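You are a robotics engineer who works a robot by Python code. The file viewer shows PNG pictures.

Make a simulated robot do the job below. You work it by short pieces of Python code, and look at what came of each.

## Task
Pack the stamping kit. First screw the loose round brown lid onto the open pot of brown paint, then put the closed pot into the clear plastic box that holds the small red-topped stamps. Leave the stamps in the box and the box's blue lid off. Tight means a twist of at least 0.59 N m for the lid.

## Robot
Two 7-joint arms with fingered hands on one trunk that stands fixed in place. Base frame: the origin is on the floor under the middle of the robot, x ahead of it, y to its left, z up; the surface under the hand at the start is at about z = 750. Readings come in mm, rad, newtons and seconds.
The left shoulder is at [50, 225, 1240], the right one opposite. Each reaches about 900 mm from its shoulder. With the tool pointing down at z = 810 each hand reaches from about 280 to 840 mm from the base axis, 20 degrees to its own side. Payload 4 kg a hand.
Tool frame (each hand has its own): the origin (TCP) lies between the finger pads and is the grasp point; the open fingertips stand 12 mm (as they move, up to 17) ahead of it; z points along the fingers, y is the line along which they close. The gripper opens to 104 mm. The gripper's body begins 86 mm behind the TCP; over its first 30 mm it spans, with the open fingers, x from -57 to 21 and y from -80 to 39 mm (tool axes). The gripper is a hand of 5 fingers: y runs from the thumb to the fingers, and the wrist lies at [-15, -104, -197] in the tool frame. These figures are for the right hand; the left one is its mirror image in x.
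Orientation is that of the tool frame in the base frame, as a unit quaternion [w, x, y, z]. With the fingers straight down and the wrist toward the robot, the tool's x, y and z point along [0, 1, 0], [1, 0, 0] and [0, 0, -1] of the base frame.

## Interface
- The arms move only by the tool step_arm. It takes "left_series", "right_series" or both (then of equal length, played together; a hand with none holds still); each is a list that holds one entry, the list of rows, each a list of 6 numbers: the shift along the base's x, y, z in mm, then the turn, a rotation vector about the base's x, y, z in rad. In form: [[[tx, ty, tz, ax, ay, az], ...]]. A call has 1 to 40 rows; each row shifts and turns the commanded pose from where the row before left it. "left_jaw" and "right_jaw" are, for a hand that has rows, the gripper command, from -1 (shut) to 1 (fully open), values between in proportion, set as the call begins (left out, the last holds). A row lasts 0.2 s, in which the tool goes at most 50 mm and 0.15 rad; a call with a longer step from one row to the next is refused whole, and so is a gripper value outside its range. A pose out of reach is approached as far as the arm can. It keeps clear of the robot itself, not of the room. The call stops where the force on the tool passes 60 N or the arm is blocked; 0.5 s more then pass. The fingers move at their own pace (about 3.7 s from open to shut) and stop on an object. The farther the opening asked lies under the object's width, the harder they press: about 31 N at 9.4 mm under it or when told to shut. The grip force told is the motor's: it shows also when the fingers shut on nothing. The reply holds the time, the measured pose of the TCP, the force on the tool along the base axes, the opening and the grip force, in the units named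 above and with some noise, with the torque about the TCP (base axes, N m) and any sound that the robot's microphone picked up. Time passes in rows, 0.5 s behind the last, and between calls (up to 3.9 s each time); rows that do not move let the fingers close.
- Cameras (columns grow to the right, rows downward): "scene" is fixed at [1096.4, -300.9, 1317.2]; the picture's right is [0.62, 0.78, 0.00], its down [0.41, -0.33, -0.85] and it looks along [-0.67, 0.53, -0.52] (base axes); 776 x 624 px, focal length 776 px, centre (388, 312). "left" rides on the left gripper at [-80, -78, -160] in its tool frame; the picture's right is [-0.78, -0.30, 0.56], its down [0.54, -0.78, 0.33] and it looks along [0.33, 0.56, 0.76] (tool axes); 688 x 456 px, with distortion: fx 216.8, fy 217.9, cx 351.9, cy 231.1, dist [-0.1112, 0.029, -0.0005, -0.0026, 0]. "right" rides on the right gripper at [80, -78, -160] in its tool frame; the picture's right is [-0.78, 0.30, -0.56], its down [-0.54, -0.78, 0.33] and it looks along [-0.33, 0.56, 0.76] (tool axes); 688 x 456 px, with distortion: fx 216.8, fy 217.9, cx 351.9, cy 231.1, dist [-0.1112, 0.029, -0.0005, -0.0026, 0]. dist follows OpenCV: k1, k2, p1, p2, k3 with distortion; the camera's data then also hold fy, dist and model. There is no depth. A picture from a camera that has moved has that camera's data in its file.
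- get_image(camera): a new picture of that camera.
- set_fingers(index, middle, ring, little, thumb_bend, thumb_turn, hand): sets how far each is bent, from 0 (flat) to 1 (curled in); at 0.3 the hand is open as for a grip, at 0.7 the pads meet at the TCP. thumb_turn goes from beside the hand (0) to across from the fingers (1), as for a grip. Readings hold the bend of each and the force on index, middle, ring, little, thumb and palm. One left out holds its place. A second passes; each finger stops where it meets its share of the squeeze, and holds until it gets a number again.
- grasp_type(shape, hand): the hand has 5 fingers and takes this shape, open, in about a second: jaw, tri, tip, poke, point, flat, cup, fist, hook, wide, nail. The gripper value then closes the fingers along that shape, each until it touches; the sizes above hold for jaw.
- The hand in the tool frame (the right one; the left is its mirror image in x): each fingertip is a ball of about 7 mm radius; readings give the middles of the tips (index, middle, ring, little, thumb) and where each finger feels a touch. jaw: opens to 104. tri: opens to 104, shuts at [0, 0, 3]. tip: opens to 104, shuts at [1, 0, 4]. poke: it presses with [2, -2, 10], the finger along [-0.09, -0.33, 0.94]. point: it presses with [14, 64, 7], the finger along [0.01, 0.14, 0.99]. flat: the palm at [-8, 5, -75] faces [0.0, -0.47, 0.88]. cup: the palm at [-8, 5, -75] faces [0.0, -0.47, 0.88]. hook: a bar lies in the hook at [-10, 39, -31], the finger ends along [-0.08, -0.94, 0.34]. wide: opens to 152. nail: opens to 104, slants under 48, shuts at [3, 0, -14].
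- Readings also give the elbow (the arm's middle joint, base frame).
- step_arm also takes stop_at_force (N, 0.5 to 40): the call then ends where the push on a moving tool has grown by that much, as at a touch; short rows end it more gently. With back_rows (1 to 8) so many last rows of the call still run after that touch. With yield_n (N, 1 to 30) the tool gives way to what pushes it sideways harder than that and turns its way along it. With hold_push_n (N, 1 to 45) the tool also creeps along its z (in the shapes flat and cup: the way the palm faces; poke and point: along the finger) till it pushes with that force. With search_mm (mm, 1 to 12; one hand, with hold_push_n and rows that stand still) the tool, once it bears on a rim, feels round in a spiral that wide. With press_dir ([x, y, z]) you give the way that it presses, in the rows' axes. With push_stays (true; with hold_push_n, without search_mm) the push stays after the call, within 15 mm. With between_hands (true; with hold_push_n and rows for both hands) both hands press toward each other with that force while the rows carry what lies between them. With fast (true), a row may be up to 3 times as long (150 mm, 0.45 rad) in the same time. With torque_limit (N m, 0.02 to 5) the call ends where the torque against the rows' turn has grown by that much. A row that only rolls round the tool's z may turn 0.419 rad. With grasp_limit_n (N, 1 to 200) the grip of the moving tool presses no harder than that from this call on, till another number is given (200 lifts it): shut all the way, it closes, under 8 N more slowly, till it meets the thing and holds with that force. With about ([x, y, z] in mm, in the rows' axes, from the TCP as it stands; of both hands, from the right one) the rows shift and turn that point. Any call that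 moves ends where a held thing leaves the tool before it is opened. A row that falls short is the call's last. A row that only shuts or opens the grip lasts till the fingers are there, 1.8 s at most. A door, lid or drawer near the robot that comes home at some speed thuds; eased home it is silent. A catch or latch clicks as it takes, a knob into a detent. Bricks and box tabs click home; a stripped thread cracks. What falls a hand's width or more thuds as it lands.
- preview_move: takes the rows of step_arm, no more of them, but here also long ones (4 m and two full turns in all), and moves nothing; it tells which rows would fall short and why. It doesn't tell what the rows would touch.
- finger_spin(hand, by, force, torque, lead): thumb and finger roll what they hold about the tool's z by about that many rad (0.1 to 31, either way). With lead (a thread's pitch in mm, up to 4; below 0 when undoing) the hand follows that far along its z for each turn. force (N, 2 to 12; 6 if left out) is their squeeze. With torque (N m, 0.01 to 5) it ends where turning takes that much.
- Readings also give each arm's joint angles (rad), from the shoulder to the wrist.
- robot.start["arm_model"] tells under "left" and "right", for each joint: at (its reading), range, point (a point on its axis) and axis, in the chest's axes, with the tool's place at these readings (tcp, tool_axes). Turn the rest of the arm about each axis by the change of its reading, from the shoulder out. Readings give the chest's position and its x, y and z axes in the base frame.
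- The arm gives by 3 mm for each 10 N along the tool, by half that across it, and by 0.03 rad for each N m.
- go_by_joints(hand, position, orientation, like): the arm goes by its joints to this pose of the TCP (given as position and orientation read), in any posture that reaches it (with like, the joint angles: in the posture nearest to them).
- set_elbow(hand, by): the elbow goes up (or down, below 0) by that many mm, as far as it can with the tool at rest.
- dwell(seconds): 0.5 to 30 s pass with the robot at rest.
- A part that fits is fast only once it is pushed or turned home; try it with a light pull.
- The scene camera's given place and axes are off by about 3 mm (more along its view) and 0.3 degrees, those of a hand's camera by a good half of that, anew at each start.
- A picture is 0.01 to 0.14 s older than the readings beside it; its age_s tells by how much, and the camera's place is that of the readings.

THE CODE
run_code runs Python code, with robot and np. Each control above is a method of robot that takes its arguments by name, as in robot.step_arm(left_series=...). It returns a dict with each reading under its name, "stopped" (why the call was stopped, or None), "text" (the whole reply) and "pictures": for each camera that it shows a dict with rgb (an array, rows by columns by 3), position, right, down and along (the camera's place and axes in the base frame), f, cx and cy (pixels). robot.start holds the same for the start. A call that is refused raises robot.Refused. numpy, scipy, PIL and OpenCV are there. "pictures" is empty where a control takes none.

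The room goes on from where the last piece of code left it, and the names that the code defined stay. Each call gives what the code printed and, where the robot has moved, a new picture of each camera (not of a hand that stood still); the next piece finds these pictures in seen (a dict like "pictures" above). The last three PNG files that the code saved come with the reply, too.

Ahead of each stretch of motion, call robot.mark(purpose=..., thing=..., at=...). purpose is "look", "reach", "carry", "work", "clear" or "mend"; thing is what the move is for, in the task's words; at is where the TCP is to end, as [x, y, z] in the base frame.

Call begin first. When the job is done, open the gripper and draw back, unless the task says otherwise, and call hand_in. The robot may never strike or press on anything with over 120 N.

Request:
begin()

```text
The code runs in /workdir/runs/start0.
t: 0.0
left_position: [463.3, 303.3, 1084.9]
left_orientation: [-0.001, 0.645, 0.764, 0.001]
left_contact_force: [0.7, 0.0, 0.8]
left_wrist_torque: [-0.03, -0.02, -0.01]
left_width: 103.8
left_gripper_force: 0.1
left_shape: jaw
left_bend: [0.3, 0.3, 0.3, 0.3, 0.3, 0.97]
left_finger forces: [0.0, 0.0, 0.1, 0.1, 0.1, 0.1]
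left_fingertips: [[-6.4, 58.5, 3.6], [11.2, 58.9, 4.7], [27.8, 59.5, -0.2], [43.4, 56.9, -18.7], [-0.1, -58.7, 2.0]]
left_joint angles: [0.829, 1.154, -0.562, 2.279, 0.97, -1.665, 0.993]
left_elbow: [171.1, 538.9, 1150.3]
right_position: [572.5, -164.9, 1054.7]
right_orientation: [0.0, 0.646, 0.764, 0.0]
right_contact_force: [0.3, 0.7, 0.6]
right_wrist_torque: [0.01, 0.02, 0.02]
right_width: 103.8
right_gripper_force: 0.1
right_shape: jaw
right_bend: [0.3, 0.3, 0.3, 0.3, 0.3, 0.97]
right_finger forces: [0.0, 0.0, 0.0, 0.0, 0.0, 0.0]
right_fingertips: [[5.7, 58.1, 2.6], [-11.1, 58.9, 3.8], [-27.3, 58.3, 0.0], [-43.1, 57.0, -18.4], [0.6, -59.4, 3.0]]
right_joint angles: [0.983, 0.653, -0.757, 1.922, 0.778, -1.616, 0.684]
right_elbow: [297.0, -430.6, 1095.2]
chest position: [0.1, -0.0, 1239.9]
chest axes: [[1.0, 0.0, 0.0], [0.0, 1.0, 0.0], [0.0, 0.0, 1.0]]
at 0 s; pictures: scene, right, left
```

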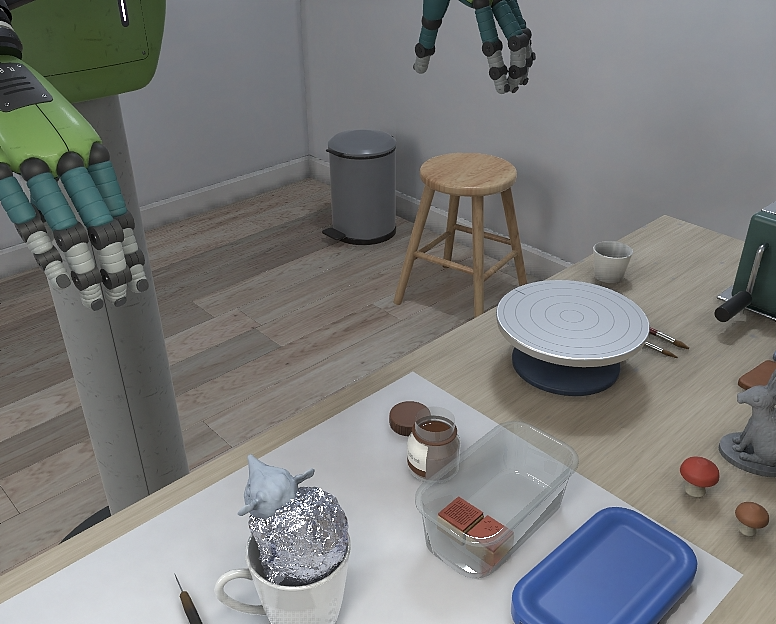

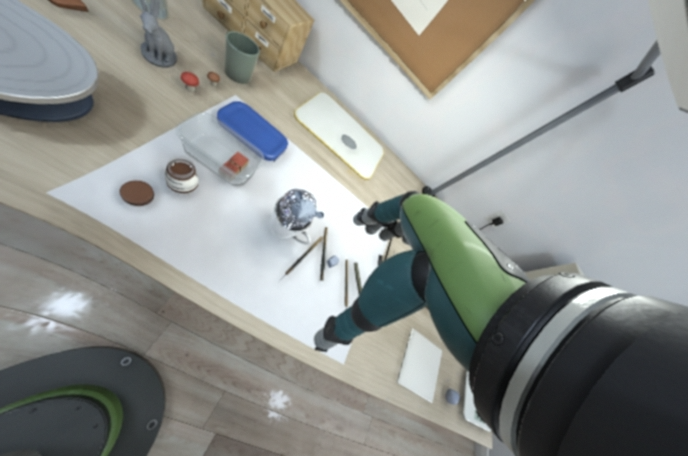

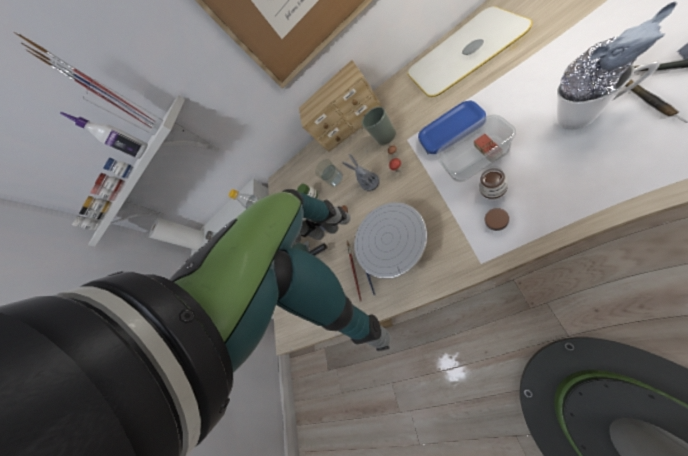

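```python
import cv2, json
from PIL import Image
from scipy.spatial.transform import Rotation as R
S=robot.start
print(S.keys())
for k,v in S['pictures'].items():
    print(k,{a:(b if a!='rgb' else b.shape) for a,b in v.items()})
print(json.dumps(S['arm_model'],default=str))
def crop(p,box,s,name):
    im=Image.fromarray(p['rgb']).crop(box)
    im=im.resize((im.width*s,im.height*s),Image.BICUBIC); im.save(name)
P=S['pictures']
crop(P['scene'],(370,380,600,590),5,'a.png')
crop(P['right'],(100,90,300,220),6,'b.png')
crop(P['left'],(410,90,540,240),7,'c.png')
```

```text
dict_keys(['stopped', 'text', 't', 'left_position', 'left_orientation', 'left_contact_force', 'left_wrist_torque', 'left_width', 'left_gripper_force', 'left_shape', 'left_bend', 'left_finger forces', 'left_fingertips', 'left_joint angles', 'left_elbow', 'right_position', 'right_orientation', 'right_contact_force', 'right_wrist_torque', 'right_width', 'right_gripper_force', 'right_shape', 'right_bend', 'right_finger forces', 'right_fingertips', 'right_joint angles', 'right_elbow', 'chest position', 'chest axes', 'pictures', 'arm_model'])
scene {'position': array([1096.4, -300.9, 1317.2]), 'right': array([0.6212, 0.7836, 0.    ]), 'down': array([ 0.4104, -0.3253, -0.8519]), 'along': array([-0.6676,  0.5292, -0.5237]), 'f': 775.6, 'cx': 388.0, 'cy': 312.0, 'age_s': 0.078, 'rgb': (624, 776, 3)}
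right {'position': array([ 481.4,  -98.8, 1215.6]), 'right': array([ 0.4191, -0.7174,  0.5565]), 'down': array([-0.6791, -0.6546, -0.3323]), 'along': array([ 0.6027, -0.2386, -0.7615]), 'f': 216.8, 'cx': 351.9, 'cy': 231.1, 'fy': 217.9, 'dist': array([-0.1112,  0.029 , -0.0005, -0.0026,  0.    ]), 'model': 'radial', 'age_s': 0.076, 'rgb': (456, 688, 3)}
left {'position': array([ 401.5,  211.9, 1246.4]), 'right': array([-0.1626, -0.8142, -0.5572]), 'down': array([-0.8547,  0.3985, -0.3329]), 'along': array([ 0.4931,  0.4221, -0.7607]), 'f': 216.8, 'cx': 351.9, 'cy': 231.1, 'fy': 217.9, 'dist': array([-0.1112,  0.029 , -0.0005, -0.0026,  0.    ]), 'model': 'radial', 'age_s': 0.089, 'rgb': (456, 688, 3)}
{"left": {"at": [0.82903, 1.15279, -0.56165, 2.2801, 0.9704, -1.66452, 0.99274], "range": [[-1.15192, 2.96706], [-0.40143, 2.56563], [-2.56563, 2.56563], [0.03491, 2.51327], [-2.86234, 2.86234], [-2.00713, 2.00713], [-3.00197, 3.00197]], "point": [[50.0, 155.0, 0.0], [50.0, 225.0, 0.0], [81.4, 321.0, -28.8], [173.4, 540.5, -90.1], [244.0, 471.4, -47.9], [358.8, 301.0, 42.5], [391.4, 306.5, -1.5]], "axis": [[0.0, -1.0, 0.0], [0.6756, 0.0, 0.7373], [-0.2993, -0.9139, 0.2742], [0.2105, -0.3435, -0.9152], [-0.5113, 0.7593, -0.4026], [-0.5686, -0.6501, -0.504], [-0.5937, -0.0997, 0.7985]], "slides": [false, false, false, false, false, false, false], "tcp": [464.3, 303.5, -154.7], "tool_axes": [[-0.1661, 0.9861, -0.0004], [0.9861, 0.1661, 0.0002], [0.0003, -0.0004, -1.0]]}, "right": {"at": [0.98227, 0.65275, -0.75695, 1.92108, 0.77807, -1.616, 0.68469], "range": [[-1.15192, 2.96706], [-0.40143, 2.56563], [-2.56563, 2.56563], [0.03491, 2.51327], [-2.86234, 2.86234], [-2.00713, 2.00713], [-3.00197, 3.00197]], "point": [[50.0, -155.0, 0.0], [50.0, -225.0, 0.0], [119.4, -288.8, -46.3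], [296.3, -426.7, -146.9], [364.3, -358.2, -99.6], [471.6, -196.5, 13.0], [504.3, -191.0, -30.9]], "axis": [[0.0, -1.0, 0.0], [-0.5551, 0.0, -0.8318], [0.6607, -0.6074, -0.441], [0.0139, -0.5775, 0.8163], [0.4781, 0.7208, 0.5018], [0.6263, -0.6804, 0.3807], [0.5936, 0.0996, -0.7986]], "slides": [false, false, false, false, false, false, false], "tcp": [572.2, -164.4, -184.2], "tool_axes": [[-0.1654, 0.9862, 0.0], [0.9862, 0.1654, 0.0001], [0.0001, 0.0, -1.0]]}}
at 0 s; pictures: a.png, b.png, c.png
```

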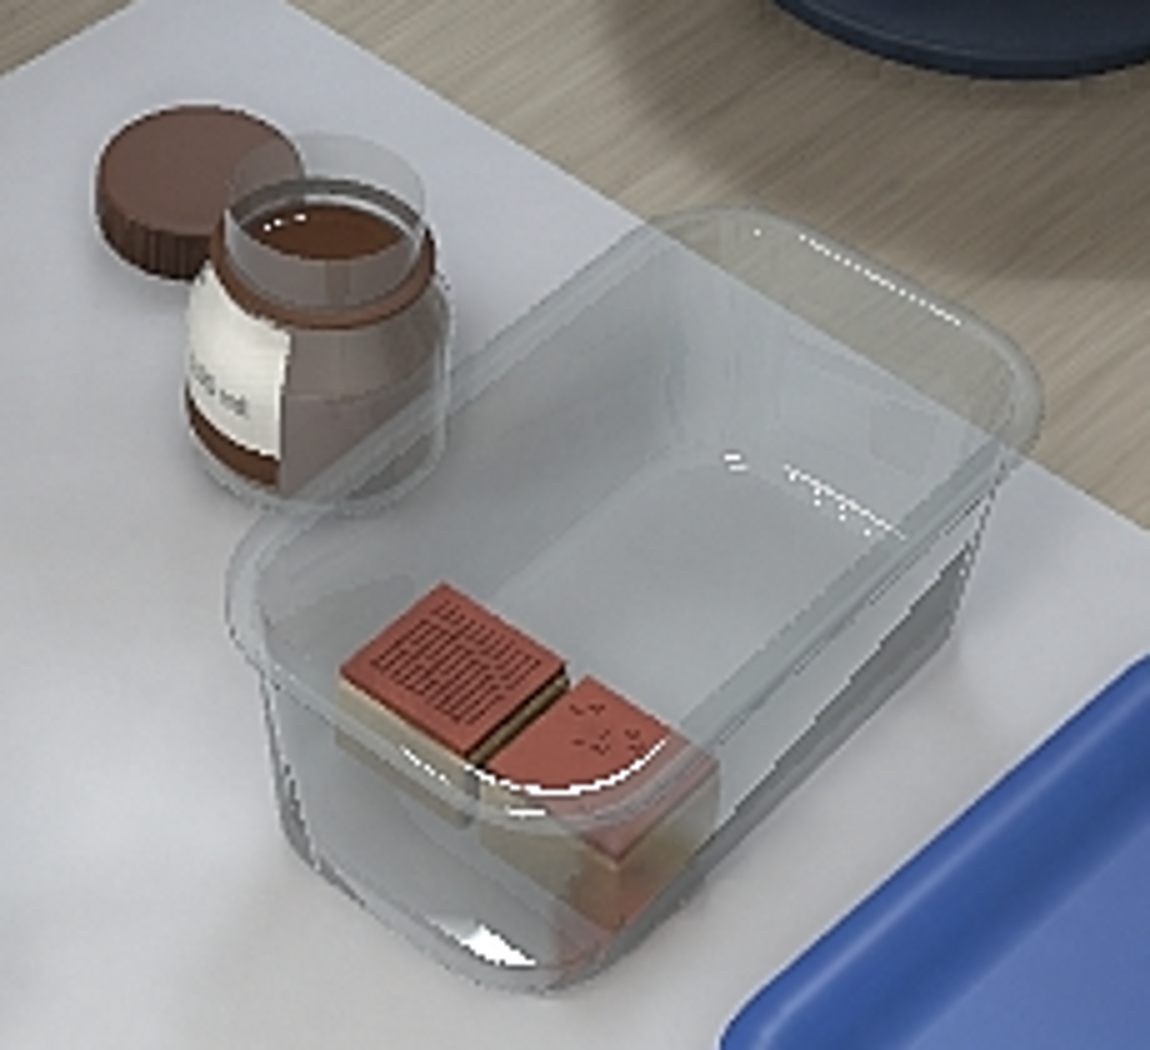

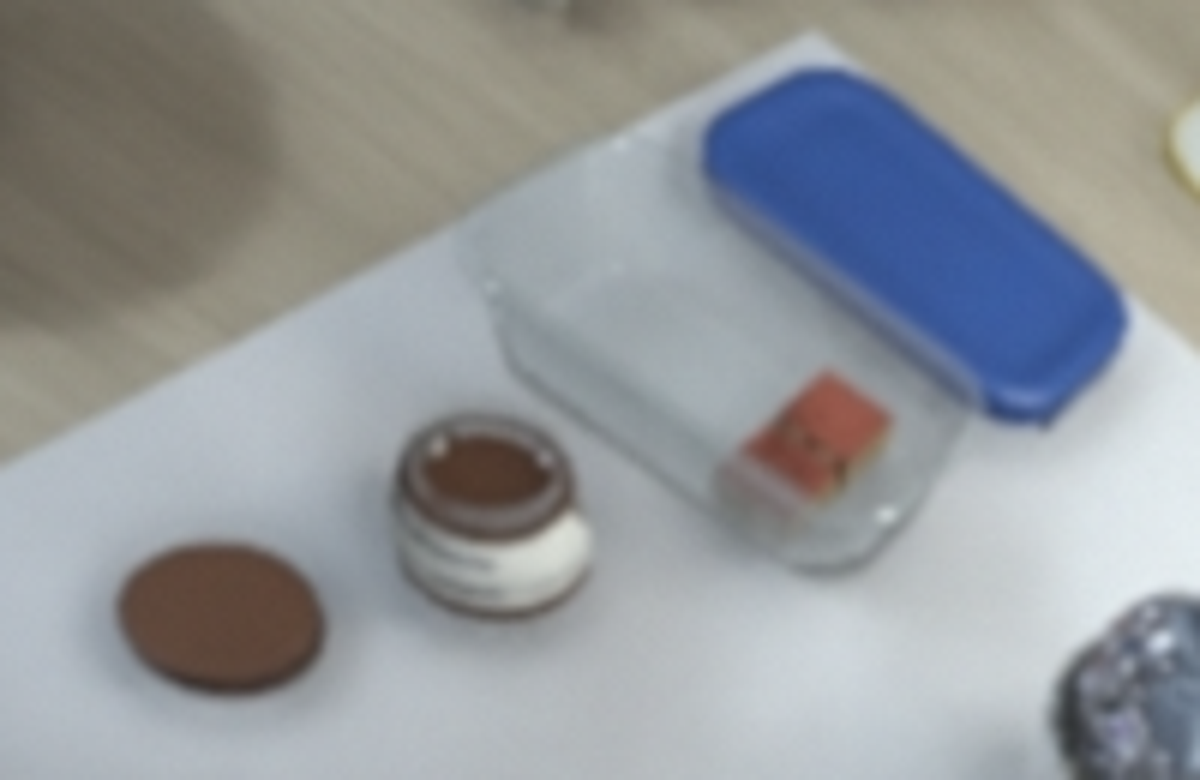

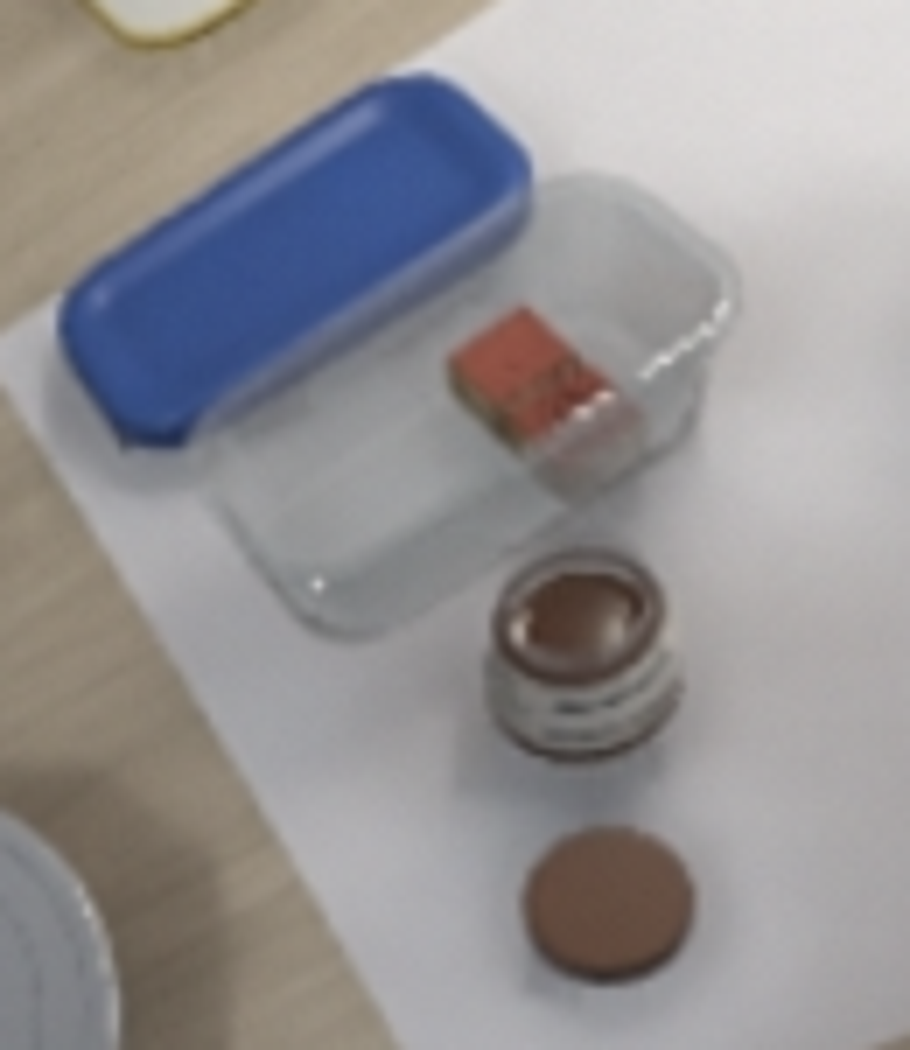

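```python
def K(p): return np.array([[p['f'],0,p['cx']],[0,p.get('fy',p['f']),p['cy']],[0,0,1.]])
def Rm(p):
    M=np.array([p['right'],p['down'],p['along']]);u,s,v=np.linalg.svd(M);return u@v
def ray(p,uv):
    d=np.array(p.get('dist',np.zeros(5)),float)
    xy=cv2.undistortPointsIter(np.array([[uv]],float),K(p),d,None,None,(cv2.TERM_CRITERIA_COUNT|cv2.TERM_CRITERIA_EPS,100,1e-9))[0,0]
    r=Rm(p).T@np.array([xy[0],xy[1],1]);return np.array(p['position'],float),r/np.linalg.norm(r)
def proj(p,X):
    X=np.atleast_2d(np.array(X,float))
    c=(X-np.array(p['position']))@Rm(p).T
    uv,_=cv2.projectPoints(c,np.zeros(3),np.zeros(3),K(p),np.array(p.get('dist',np.zeros(5)),float))
    return uv[:,0]
def onz(p,uv,z):
    o,r=ray(p,uv);return o+r*(z-o[2])/r[2]
def tri(obs):
    A=np.zeros((3,3));b=np.zeros(3)
    for p,uv in obs:
        o,r=ray(p,uv);M=np.eye(3)-np.outer(r,r);A+=M;b+=M@o
    X=np.linalg.solve(A,b)
    return X,[np.round(proj(p,X)[0]-uv,1) for p,uv in obs]
def c2p(box,s,uv): return (box[0]+(uv[0]+.5)/s-.5, box[1]+(uv[1]+.5)/s-.5)
a=lambda u,v:(P['scene'],c2p((370,380),5,(u,v)))
b=lambda u,v:(P['right'],c2p((100,90),6,(u,v)))
c=lambda u,v:(P['left'],c2p((410,90),7,(u,v)))
np.set_printoptions(precision=2,suppress=True)
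print('lid top',tri([a(198,169),b(220,608),c(609,899)]))
print('mouth',tri([a(326,197),b(483,462),c(581,604)]))
print('paper corner',tri([(P['scene'],(413,372)),(P['right'],(47,192)),(P['left'],(481,263))]))
print('paper corner2',tri([(P['scene'],(742,574)),b(815,30),(P['left'],(408.5,139))]))
print('stamp corner',tri([a(590,677),b(828,370),c(447,362)]))
print('stamp corner',tri([a(718,765),b(828,370),c(447,362)]))
print('stamp corner',tri([a(620,860),b(893,418),c(523,305)]))
print('mush',tri([(P['scene'],(699,470)),(P['right'],(189,78)),(P['left'],(395,163))]))
print('turntable',tri([(P['scene'],(572,316)),(P['left'],(390,238))]))
print('figure',tri([(P['scene'],(270,485)),(P['right'],(305,210)),(P['left'],(632,45))]))
```

```text
lid top (array([581.67, 135.95, 768.4 ]), [array([-0.9,  1.3]), array([-0.4, -2.1]), array([1.1, 0.7])])
mouth (array([648.84, 110.91, 815.22]), [array([-2.3,  2.4]), array([-0.8, -2.9]), array([0.9, 0.6])])
paper corner (array([510.21, 200.53, 754.66]), [array([-1.5,  1.6]), array([-1.4, -2.7]), array([0.7, 0.7])])
paper corner2 (array([925.66, 232.36, 755.3 ]), [array([-3.7,  2.1]), array([ 0.5, -1.5]), array([-0.2,  0.7])])
stamp corner (array([764.83,  88.47, 792.16]), [array([9.9, 0.8]), array([-2.2, -1.3]), array([ 5.5, -0.8])])
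stamp corner (array([779.63,  93.97, 777.05]), [array([-1. ,  1.8]), array([-0.3, -1.9]), array([1. , 0.5])])
stamp corner (array([784.  ,  64.88, 777.54]), [array([-0.7,  1.1]), array([ 0.3, -1.9]), array([1.1, 1. ])])
mush (array([839.52, 291.12, 782.38]), [array([-2.4,  1.8]), array([ 0.6, -2.3]), array([0.3, 1. ])])
turntable (array([615.35, 355.83, 826.94]), [array([-3.1,  1.5]), array([-1.7, -0.5])])
figure (array([ 700.55, -103.11,  894.79]), [array([-1.5,  1.9]), array([-0.9, -1.5]), array([ 2.8, -1.2])])
at 0 s; pictures: none, as the robot has not moved
```

```python
def avg(cam,n=8):
    ps=[robot.get_image(camera=cam) for i in range(n)]
    ps=[p['pictures'][cam] if 'pictures' in p else p for p in ps]
    q=dict(ps[0]); q['rgb']=np.mean([p['rgb'] for p in ps],0).round().astype(np.uint8)
    for k in ['position','right','down','along']: q[k]=np.mean([p[k] for p in ps],0)
    print(cam,np.std([p['position'] for p in ps],0),np.std([p['along'] for p in ps],0)*1000)
    return q
P0={k:avg(k) for k in ['scene','left','right']}
def gcrop(p,box,s,name,pts=(),step=10,curves=()):
    im=Image.fromarray(p['rgb']).crop(box)
    im=np.array(im.resize((im.width*s,im.height*s),Image.BICUBIC))
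    f=lambda u,v:(int(round((u-box[0]+.5)*s-.5)),int(round((v-box[1]+.5)*s-.5)))
    for u in range((box[0]//step+1)*step,box[2],step):
        x,_=f(u,0);cv2.line(im,(x,0),(x,8),(255,0,0),1);cv2.putText(im,str(u),(x-12,20),0,.4,(255,0,0),1)
    for v in range((box[1]//step+1)*step,box[3],step):
        _,y=f(0,v);cv2.line(im,(0,y),(8,y),(255,0,0),1);cv2.putText(im,str(v),(10,y+4),0,.4,(255,0,0),1)
    for (u,v) in pts: cv2.drawMarker(im,f(u,v),(0,255,0),cv2.MARKER_CROSS,10,1)
    for cv in curves:
        for (u,v) in cv:
            if abs(u)<5000 and abs(v)<5000: cv2.circle(im,f(u,v),1,(0,255,0),-1)
    Image.fromarray(im).save(name)
gcrop(P0['scene'],(380,392,470,490),11,'a.png')
gcrop(P0['scene'],(0,0,776,624),2,'b.png',step=50)
gcrop(P0['left'],(344,0,688,300),4,'c.png',step=20)
```

```text
scene [0. 0. 0.] [0. 0. 0.]
left [0. 0. 0.] [0. 0. 0.]
right [0. 0. 0.] [0. 0. 0.]
at 0 s; pictures: a.png, b.png, c.png
```

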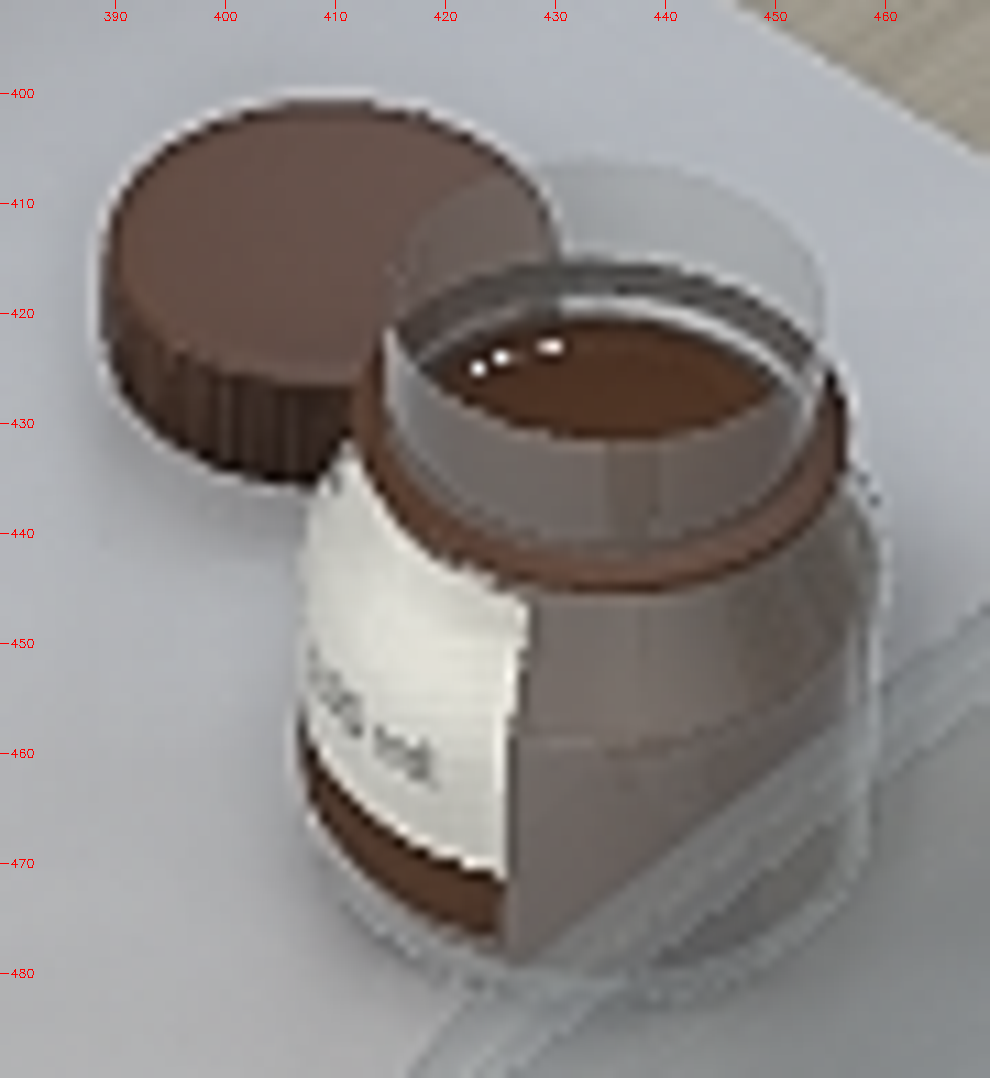

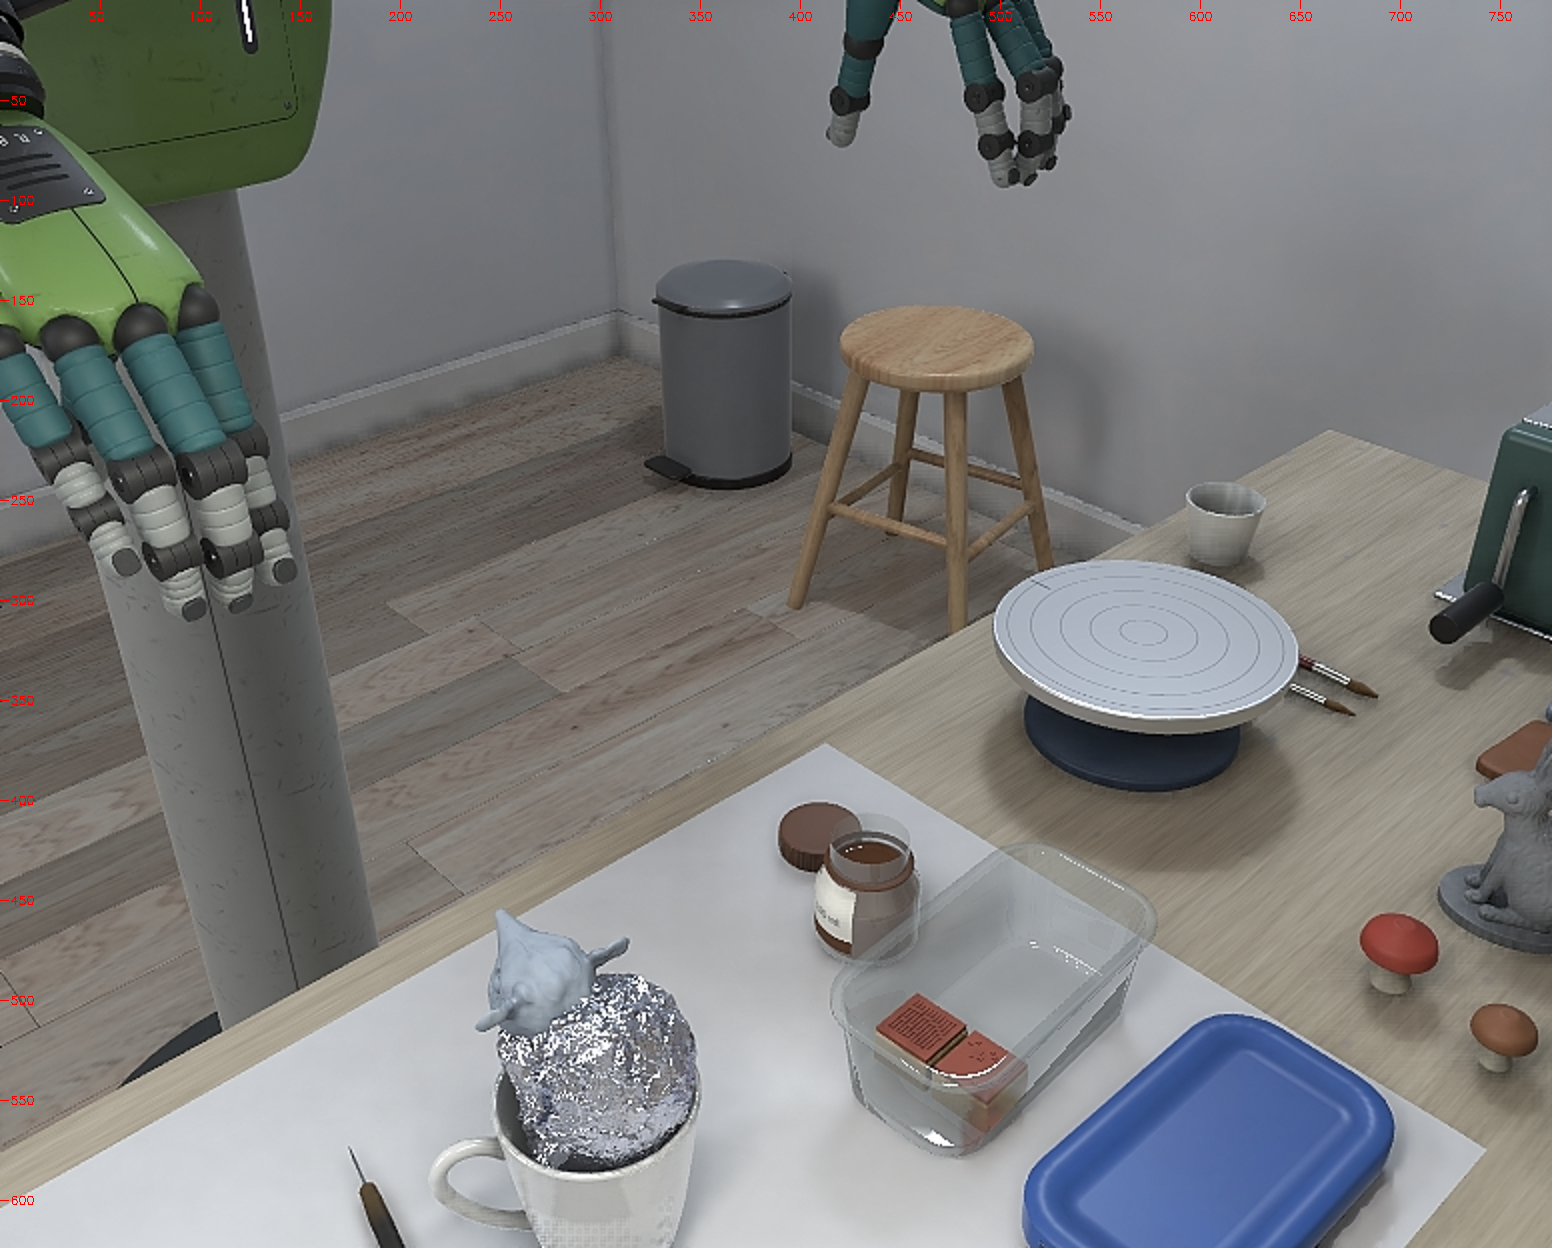

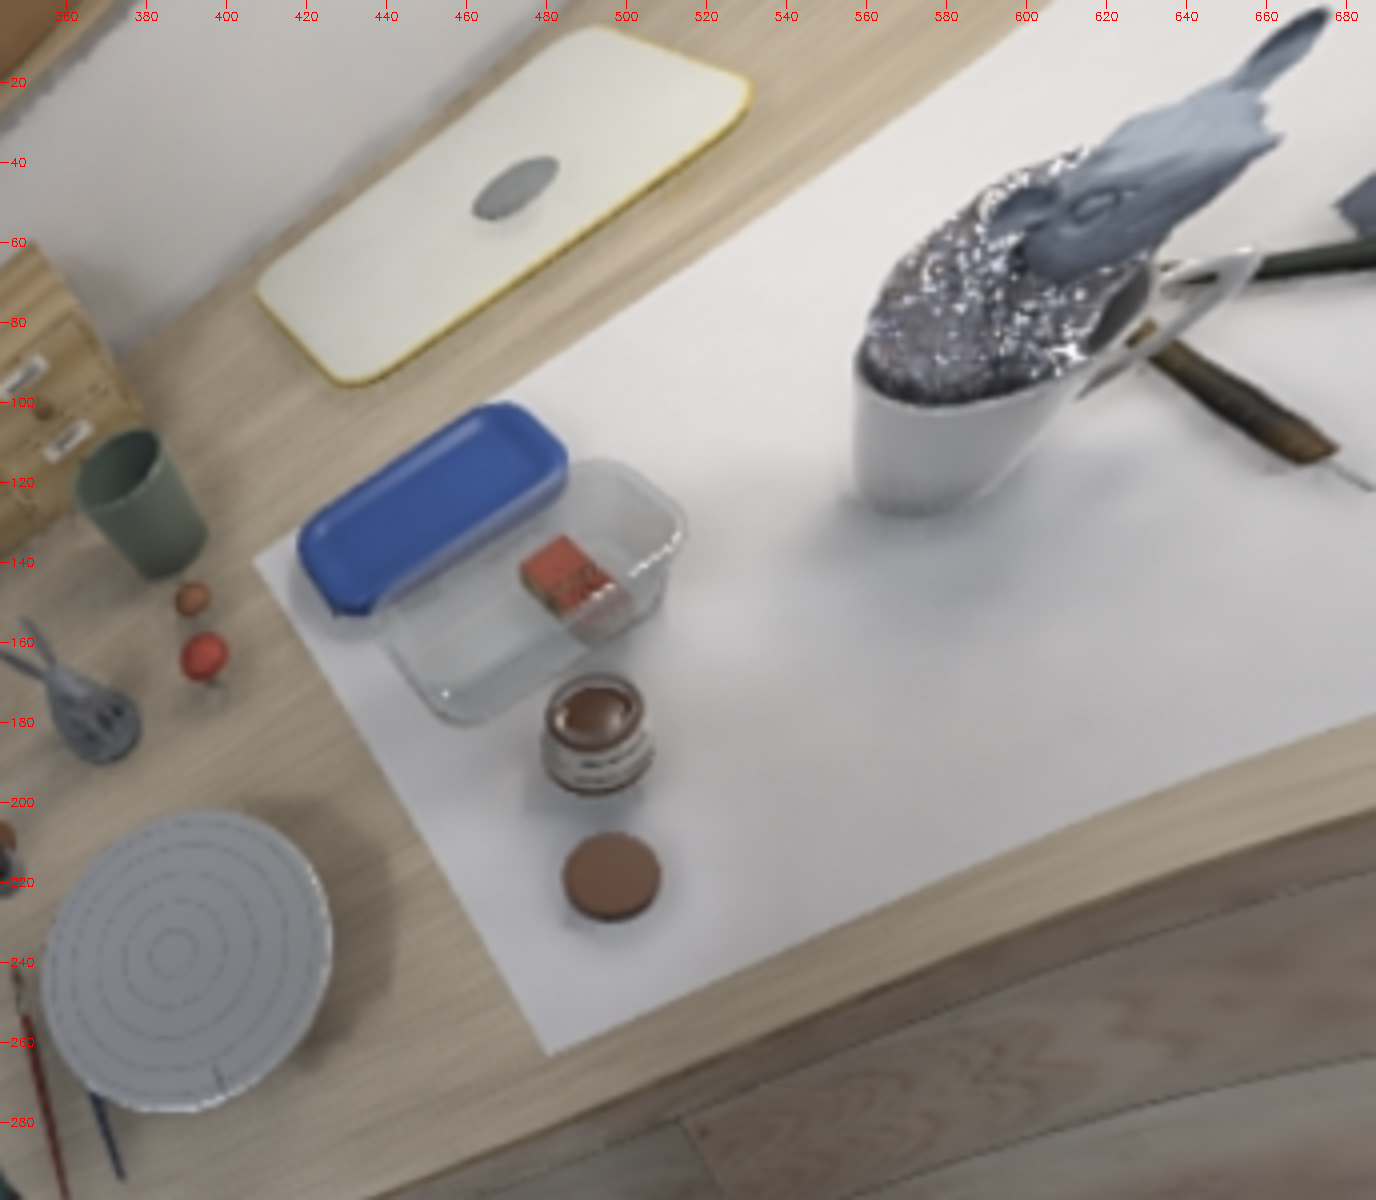

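```python
def Rq(q): return R.from_quat([q[1],q[2],q[3],q[0]])
def tips(s,h): return np.array(s[h+'_position'])+Rq(s[h+'_orientation']).apply(np.array(s[h+'_fingertips']))
gcrop(P0['right'],(30,20,400,300),4,'a.png',step=20)
gcrop(P0['scene'],(400,20,550,110),8,'b.png',pts=proj(P0['scene'],tips(S,'left')))
gcrop(P0['scene'],(20,220,170,320),8,'c.png',pts=proj(P0['scene'],tips(S,'right')))
print(proj(P0['scene'],tips(S,'left')),proj(P0['scene'],tips(S,'right')))
```

```text
[[499.8   94.42]
 [509.41  92.02]
 [518.87  84.41]
 [526.34  64.05]
 [419.48  72.64]] [[136.92 289.72]
 [116.01 300.95]
 [ 92.43 305.04]
 [ 62.75 288.96]
 [ 45.71 241.44]]
at 0 s; pictures: a.png, b.png, c.png
```

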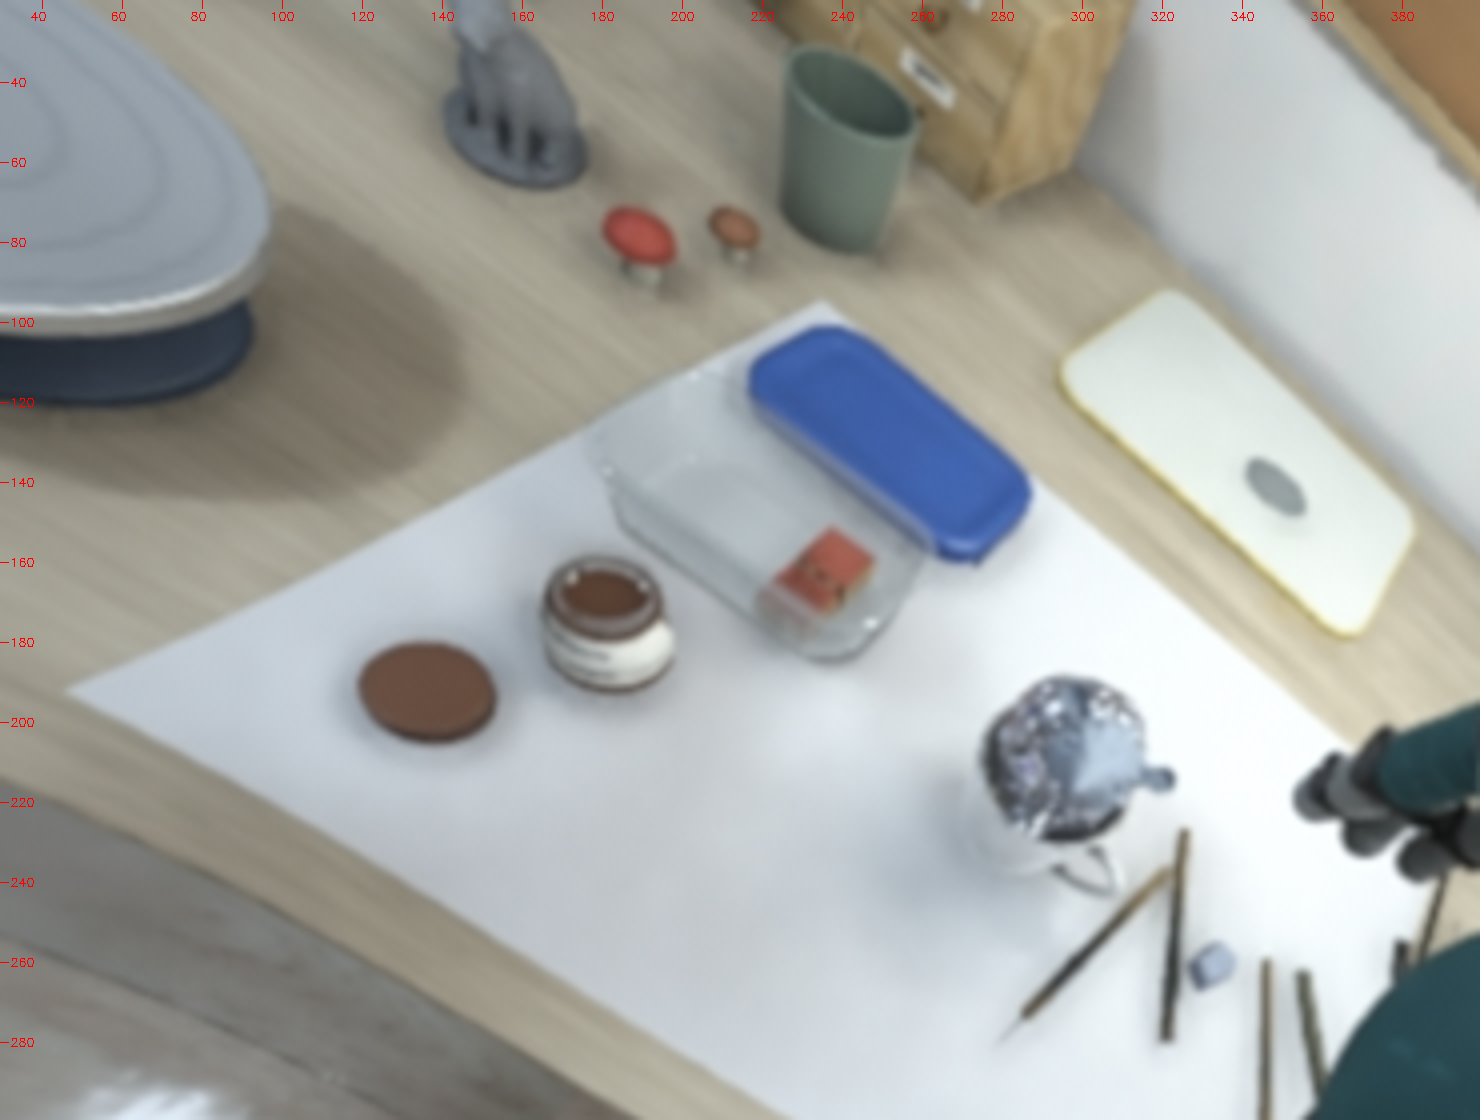

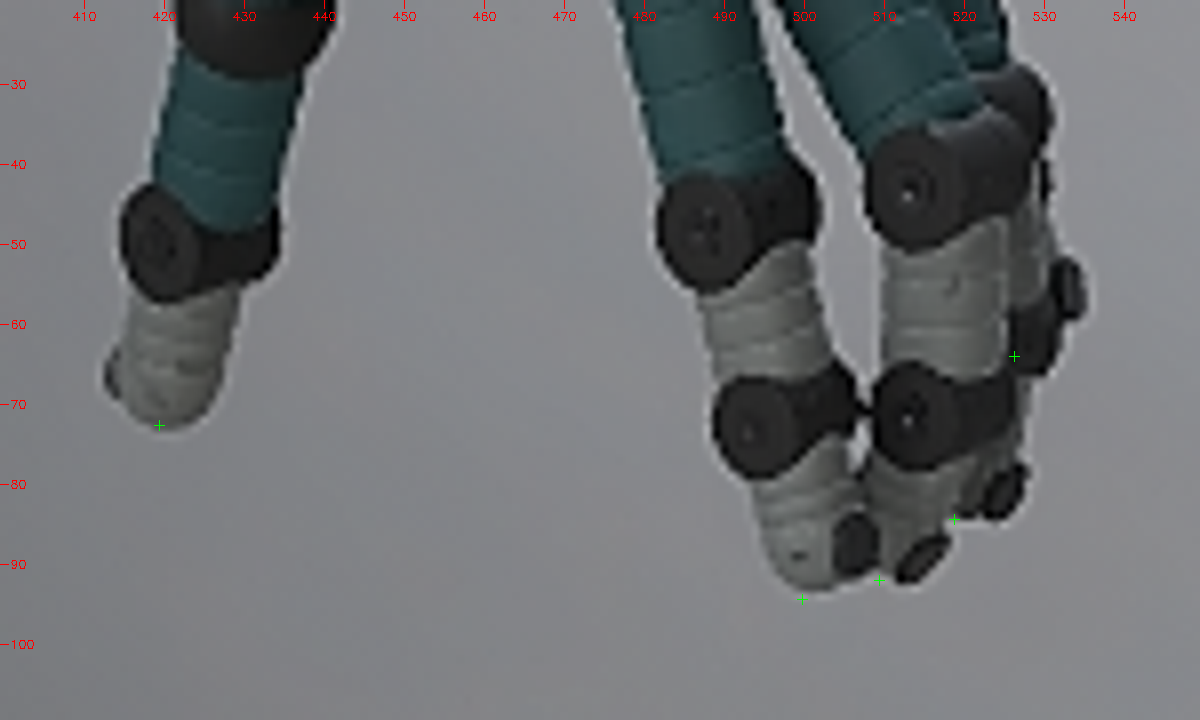

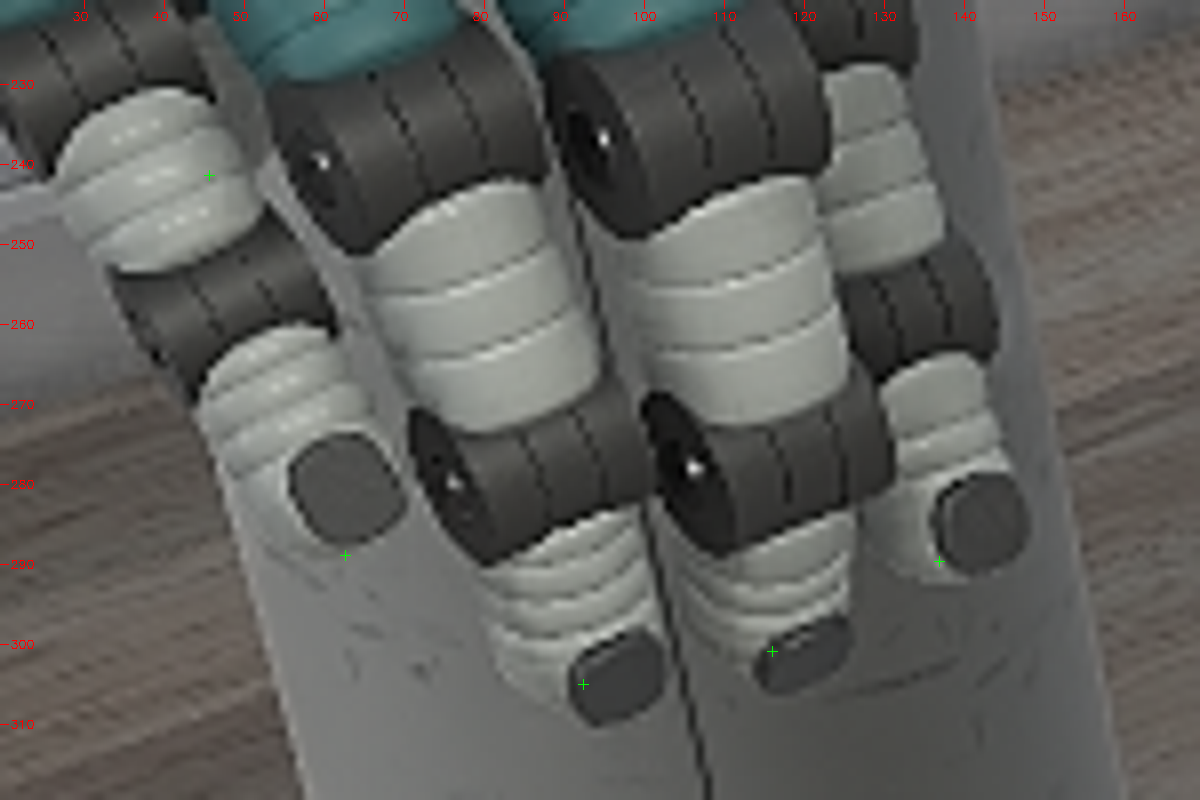

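```python
from scipy.optimize import least_squares
def corr(p,c):
    q=dict(p);M=Rm(p)
    q['position']=np.array(p['position'])+M.T@c[3:6]
    M2=R.from_rotvec(c[:3]).as_matrix()@M
    q['right'],q['down'],q['along']=M2
    return q
VIEWS={'s':('scene',P0['scene']),'l0':('left',P0['left']),'r0':('right',P0['right'])}
sa=lambda u,v:('s',c2p((380,392),11,(u,v)))
sb=lambda u,v:('s',c2p((0,0),2,(u,v)))
lc=lambda u,v:('l0',c2p((344,0),4,(u,v)))
rc=lambda u,v:('r0',c2p((30,20),4,(u,v)))
a=lambda u,v:('s',c2p((370,380),5,(u,v)))
b=lambda u,v:('r0',c2p((100,90),6,(u,v)))
c=lambda u,v:('l0',c2p((410,90),7,(u,v)))
PTS={
'pc1':[sb(826,744),lc(549,1056),rc(64,690)],
'pc2':[sb(1485,1149),lc(253,560),rc(823,300)],
'lidmid':[sa(331,293),lc(611.5,876.5),rc(427.5,692.5)],
'collar':[sa(601,428),lc(594,712),rc(603,599)],
'mushR':[sb(1399,944),lc(204,656),rc(640,236)],
'mushB':[sb(1504,1030),lc(192,599),rc(735,228)],
'st1':[a(718,765),b(828,370),c(447,362)],
'st2':[a(620,860),b(893,418),c(523,305)],
'tt':[sb(1143,632),lc(178,953)],
'pal':[lc(515,189),rc(1276,487)],
'needle':[sb(367,1183),lc(1323,456),rc(1025,1017)],
'cupg':[lc(120,468),rc(851,92)],
}
tl=tips(S,'left');tr=tips(S,'right')
KNOWN=[(tl[4],'s',(420.2,66.3),1.),(tl[0],'s',(501.3,86.8),1.),(tr[0],'s',(137.8,283),1.5),(tr[2],'s',(91.5,299.5),1.5)]
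ZP={}
def bundle():
    names=list(PTS);cams=['scene','left','right'];vs=[v for v in VIEWS if VIEWS[v][0]!='scene']
    X0=[tri([(VIEWS[v][1],uv) for v,uv in PTS[n]])[0] for n in names]
    nv=len(vs)
    def cs(x):
        C={k:x[6*i:6*i+6] for i,k in enumerate(cams)}
        Q={}
        for v,(k,p) in VIEWS.items():
            e=x[18+6*vs.index(v):24+6*vs.index(v)] if v in vs else 0
            Q[v]=corr(p,C[k]+e)
        return C,Q
    def f(x):
        C,Q=cs(x);X=x[18+6*nv:].reshape(-1,3);r=[]
        r+=list(C['scene']/[.005,.005,.005,3,3,5]);r+=list(C['left']/[.003,.003,.003,1.7,1.7,2.5]);r+=list(C['right']/[.003,.003,.003,1.7,1.7,2.5])
        r+=list((x[18:18+6*nv].reshape(-1,6)/[.0015,.0015,.0015,.3,.3,.3]).ravel())
        for n,Xi in zip(names,X):
            for v,uv in PTS[n]: r+=list((proj(Q[v],Xi)[0]-uv)/.5)
            if n in ZP: r.append((Xi[2]-ZP[n][0])/ZP[n][1])
        for Xi,v,uv,sd in KNOWN: r+=list((proj(Q[v],Xi)[0]-uv)/sd)
        r.append((X[0][2]-X[1][2])/.3)
        return np.array(r)
    s=least_squares(f,np.r_[np.zeros(18+6*nv),np.ravel(X0)],x_scale='jac',loss='soft_l1',f_scale=2)
    C,Q=cs(s.x);X=s.x[18+6*nv:].reshape(-1,3)
    sd=np.sqrt(np.diag(np.linalg.inv(s.jac.T@s.jac)))[18+6*nv:].reshape(-1,3)
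    for k in C: print(k,np.degrees(C[k][:3]),C[k][3:])
    for n,Xi,d in zip(names,X,sd): print(n,Xi,d,[(v,np.round(proj(Q[v],Xi)[0]-uv,1).tolist()) for v,uv in PTS[n]])
    print([np.round(proj(Q[v],Xi)[0]-uv,1).tolist() for Xi,v,uv,sd in KNOWN])
    return C,Q,dict(zip(names,X))
C,Q,X=bundle()
```

```text
scene [ 0.25  0.16 -0.18] [0.83 2.3  2.26]
left [ 0.1  -0.18 -0.18] [1.23 1.15 0.42]
right [-0.07  0.   -0.04] [ 0.47 -0.47  1.43]
pc1 [509.32 200.32 749.32] [1.59 1.54 1.83] [('s', [-0.1, -0.1]), ('l0', [-0.1, -0.6]), ('r0', [-0.1, -0.0])]
pc2 [927.02 233.83 749.39] [1.48 2.   1.84] [('s', [-0.0, 0.2]), ('l0', [-0.0, 0.2]), ('r0', [-0.3, 0.0])]
lidmid [581.87 135.33 756.54] [1.42 1.36 1.78] [('s', [0.1, -0.2]), ('l0', [-0.0, 0.3]), ('r0', [0.4, 0.1])]
collar [651.14 109.5  798.65] [1.32 1.27 1.58] [('s', [0.1, -0.1]), ('l0', [0.2, 0.4]), ('r0', [0.4, -0.0])]
mushR [841.1  290.73 775.67] [1.38 1.97 1.88] [('s', [0.0, -0.0]), ('l0', [0.1, 0.2]), ('r0', [0.1, -0.0])]
mushB [901.9  283.6  770.74] [1.44 2.06 1.95] [('s', [0.0, 0.0]), ('l0', [0.3, 0.1]), ('r0', [0.0, -0.3])]
st1 [780.    92.34 773.27] [1.37 1.37 1.74] [('s', [0.0, 0.1]), ('r0', [-0.4, 0.0]), ('l0', [0.2, -0.3])]
st2 [784.47  63.05 773.41] [1.38 1.3  1.73] [('s', [0.1, -0.1]), ('r0', [0.2, 0.0]), ('l0', [0.3, 0.2])]
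tt [614.96 357.62 820.07] [1.46 2.05 1.79] [('s', [-0.2, 0.1]), ('l0', [-0.6, -0.1])]
pal [1116.4   -65.05  762.6 ] [5.91 2.17 4.25] [('l0', [-0.0, -0.0]), ('r0', [-0.0, 0.0])]
needle [ 638.48 -166.06  756.41] [1.52 1.11 1.79] [('s', [-0.0, 0.0]), ('l0', [-0.0, -0.1]), ('r0', [-0.2, -0.0])]
cupg [984.69 284.95 844.08] [3.75 2.63 2.86] [('l0', [-0.0, -0.0]), ('r0', [-0.0, 0.0])]
[[0.1, -0.1], [-0.3, 0.7], [-0.8, 0.7], [0.8, -0.5]]
at 0 s; pictures: none, as the robot has not moved
```

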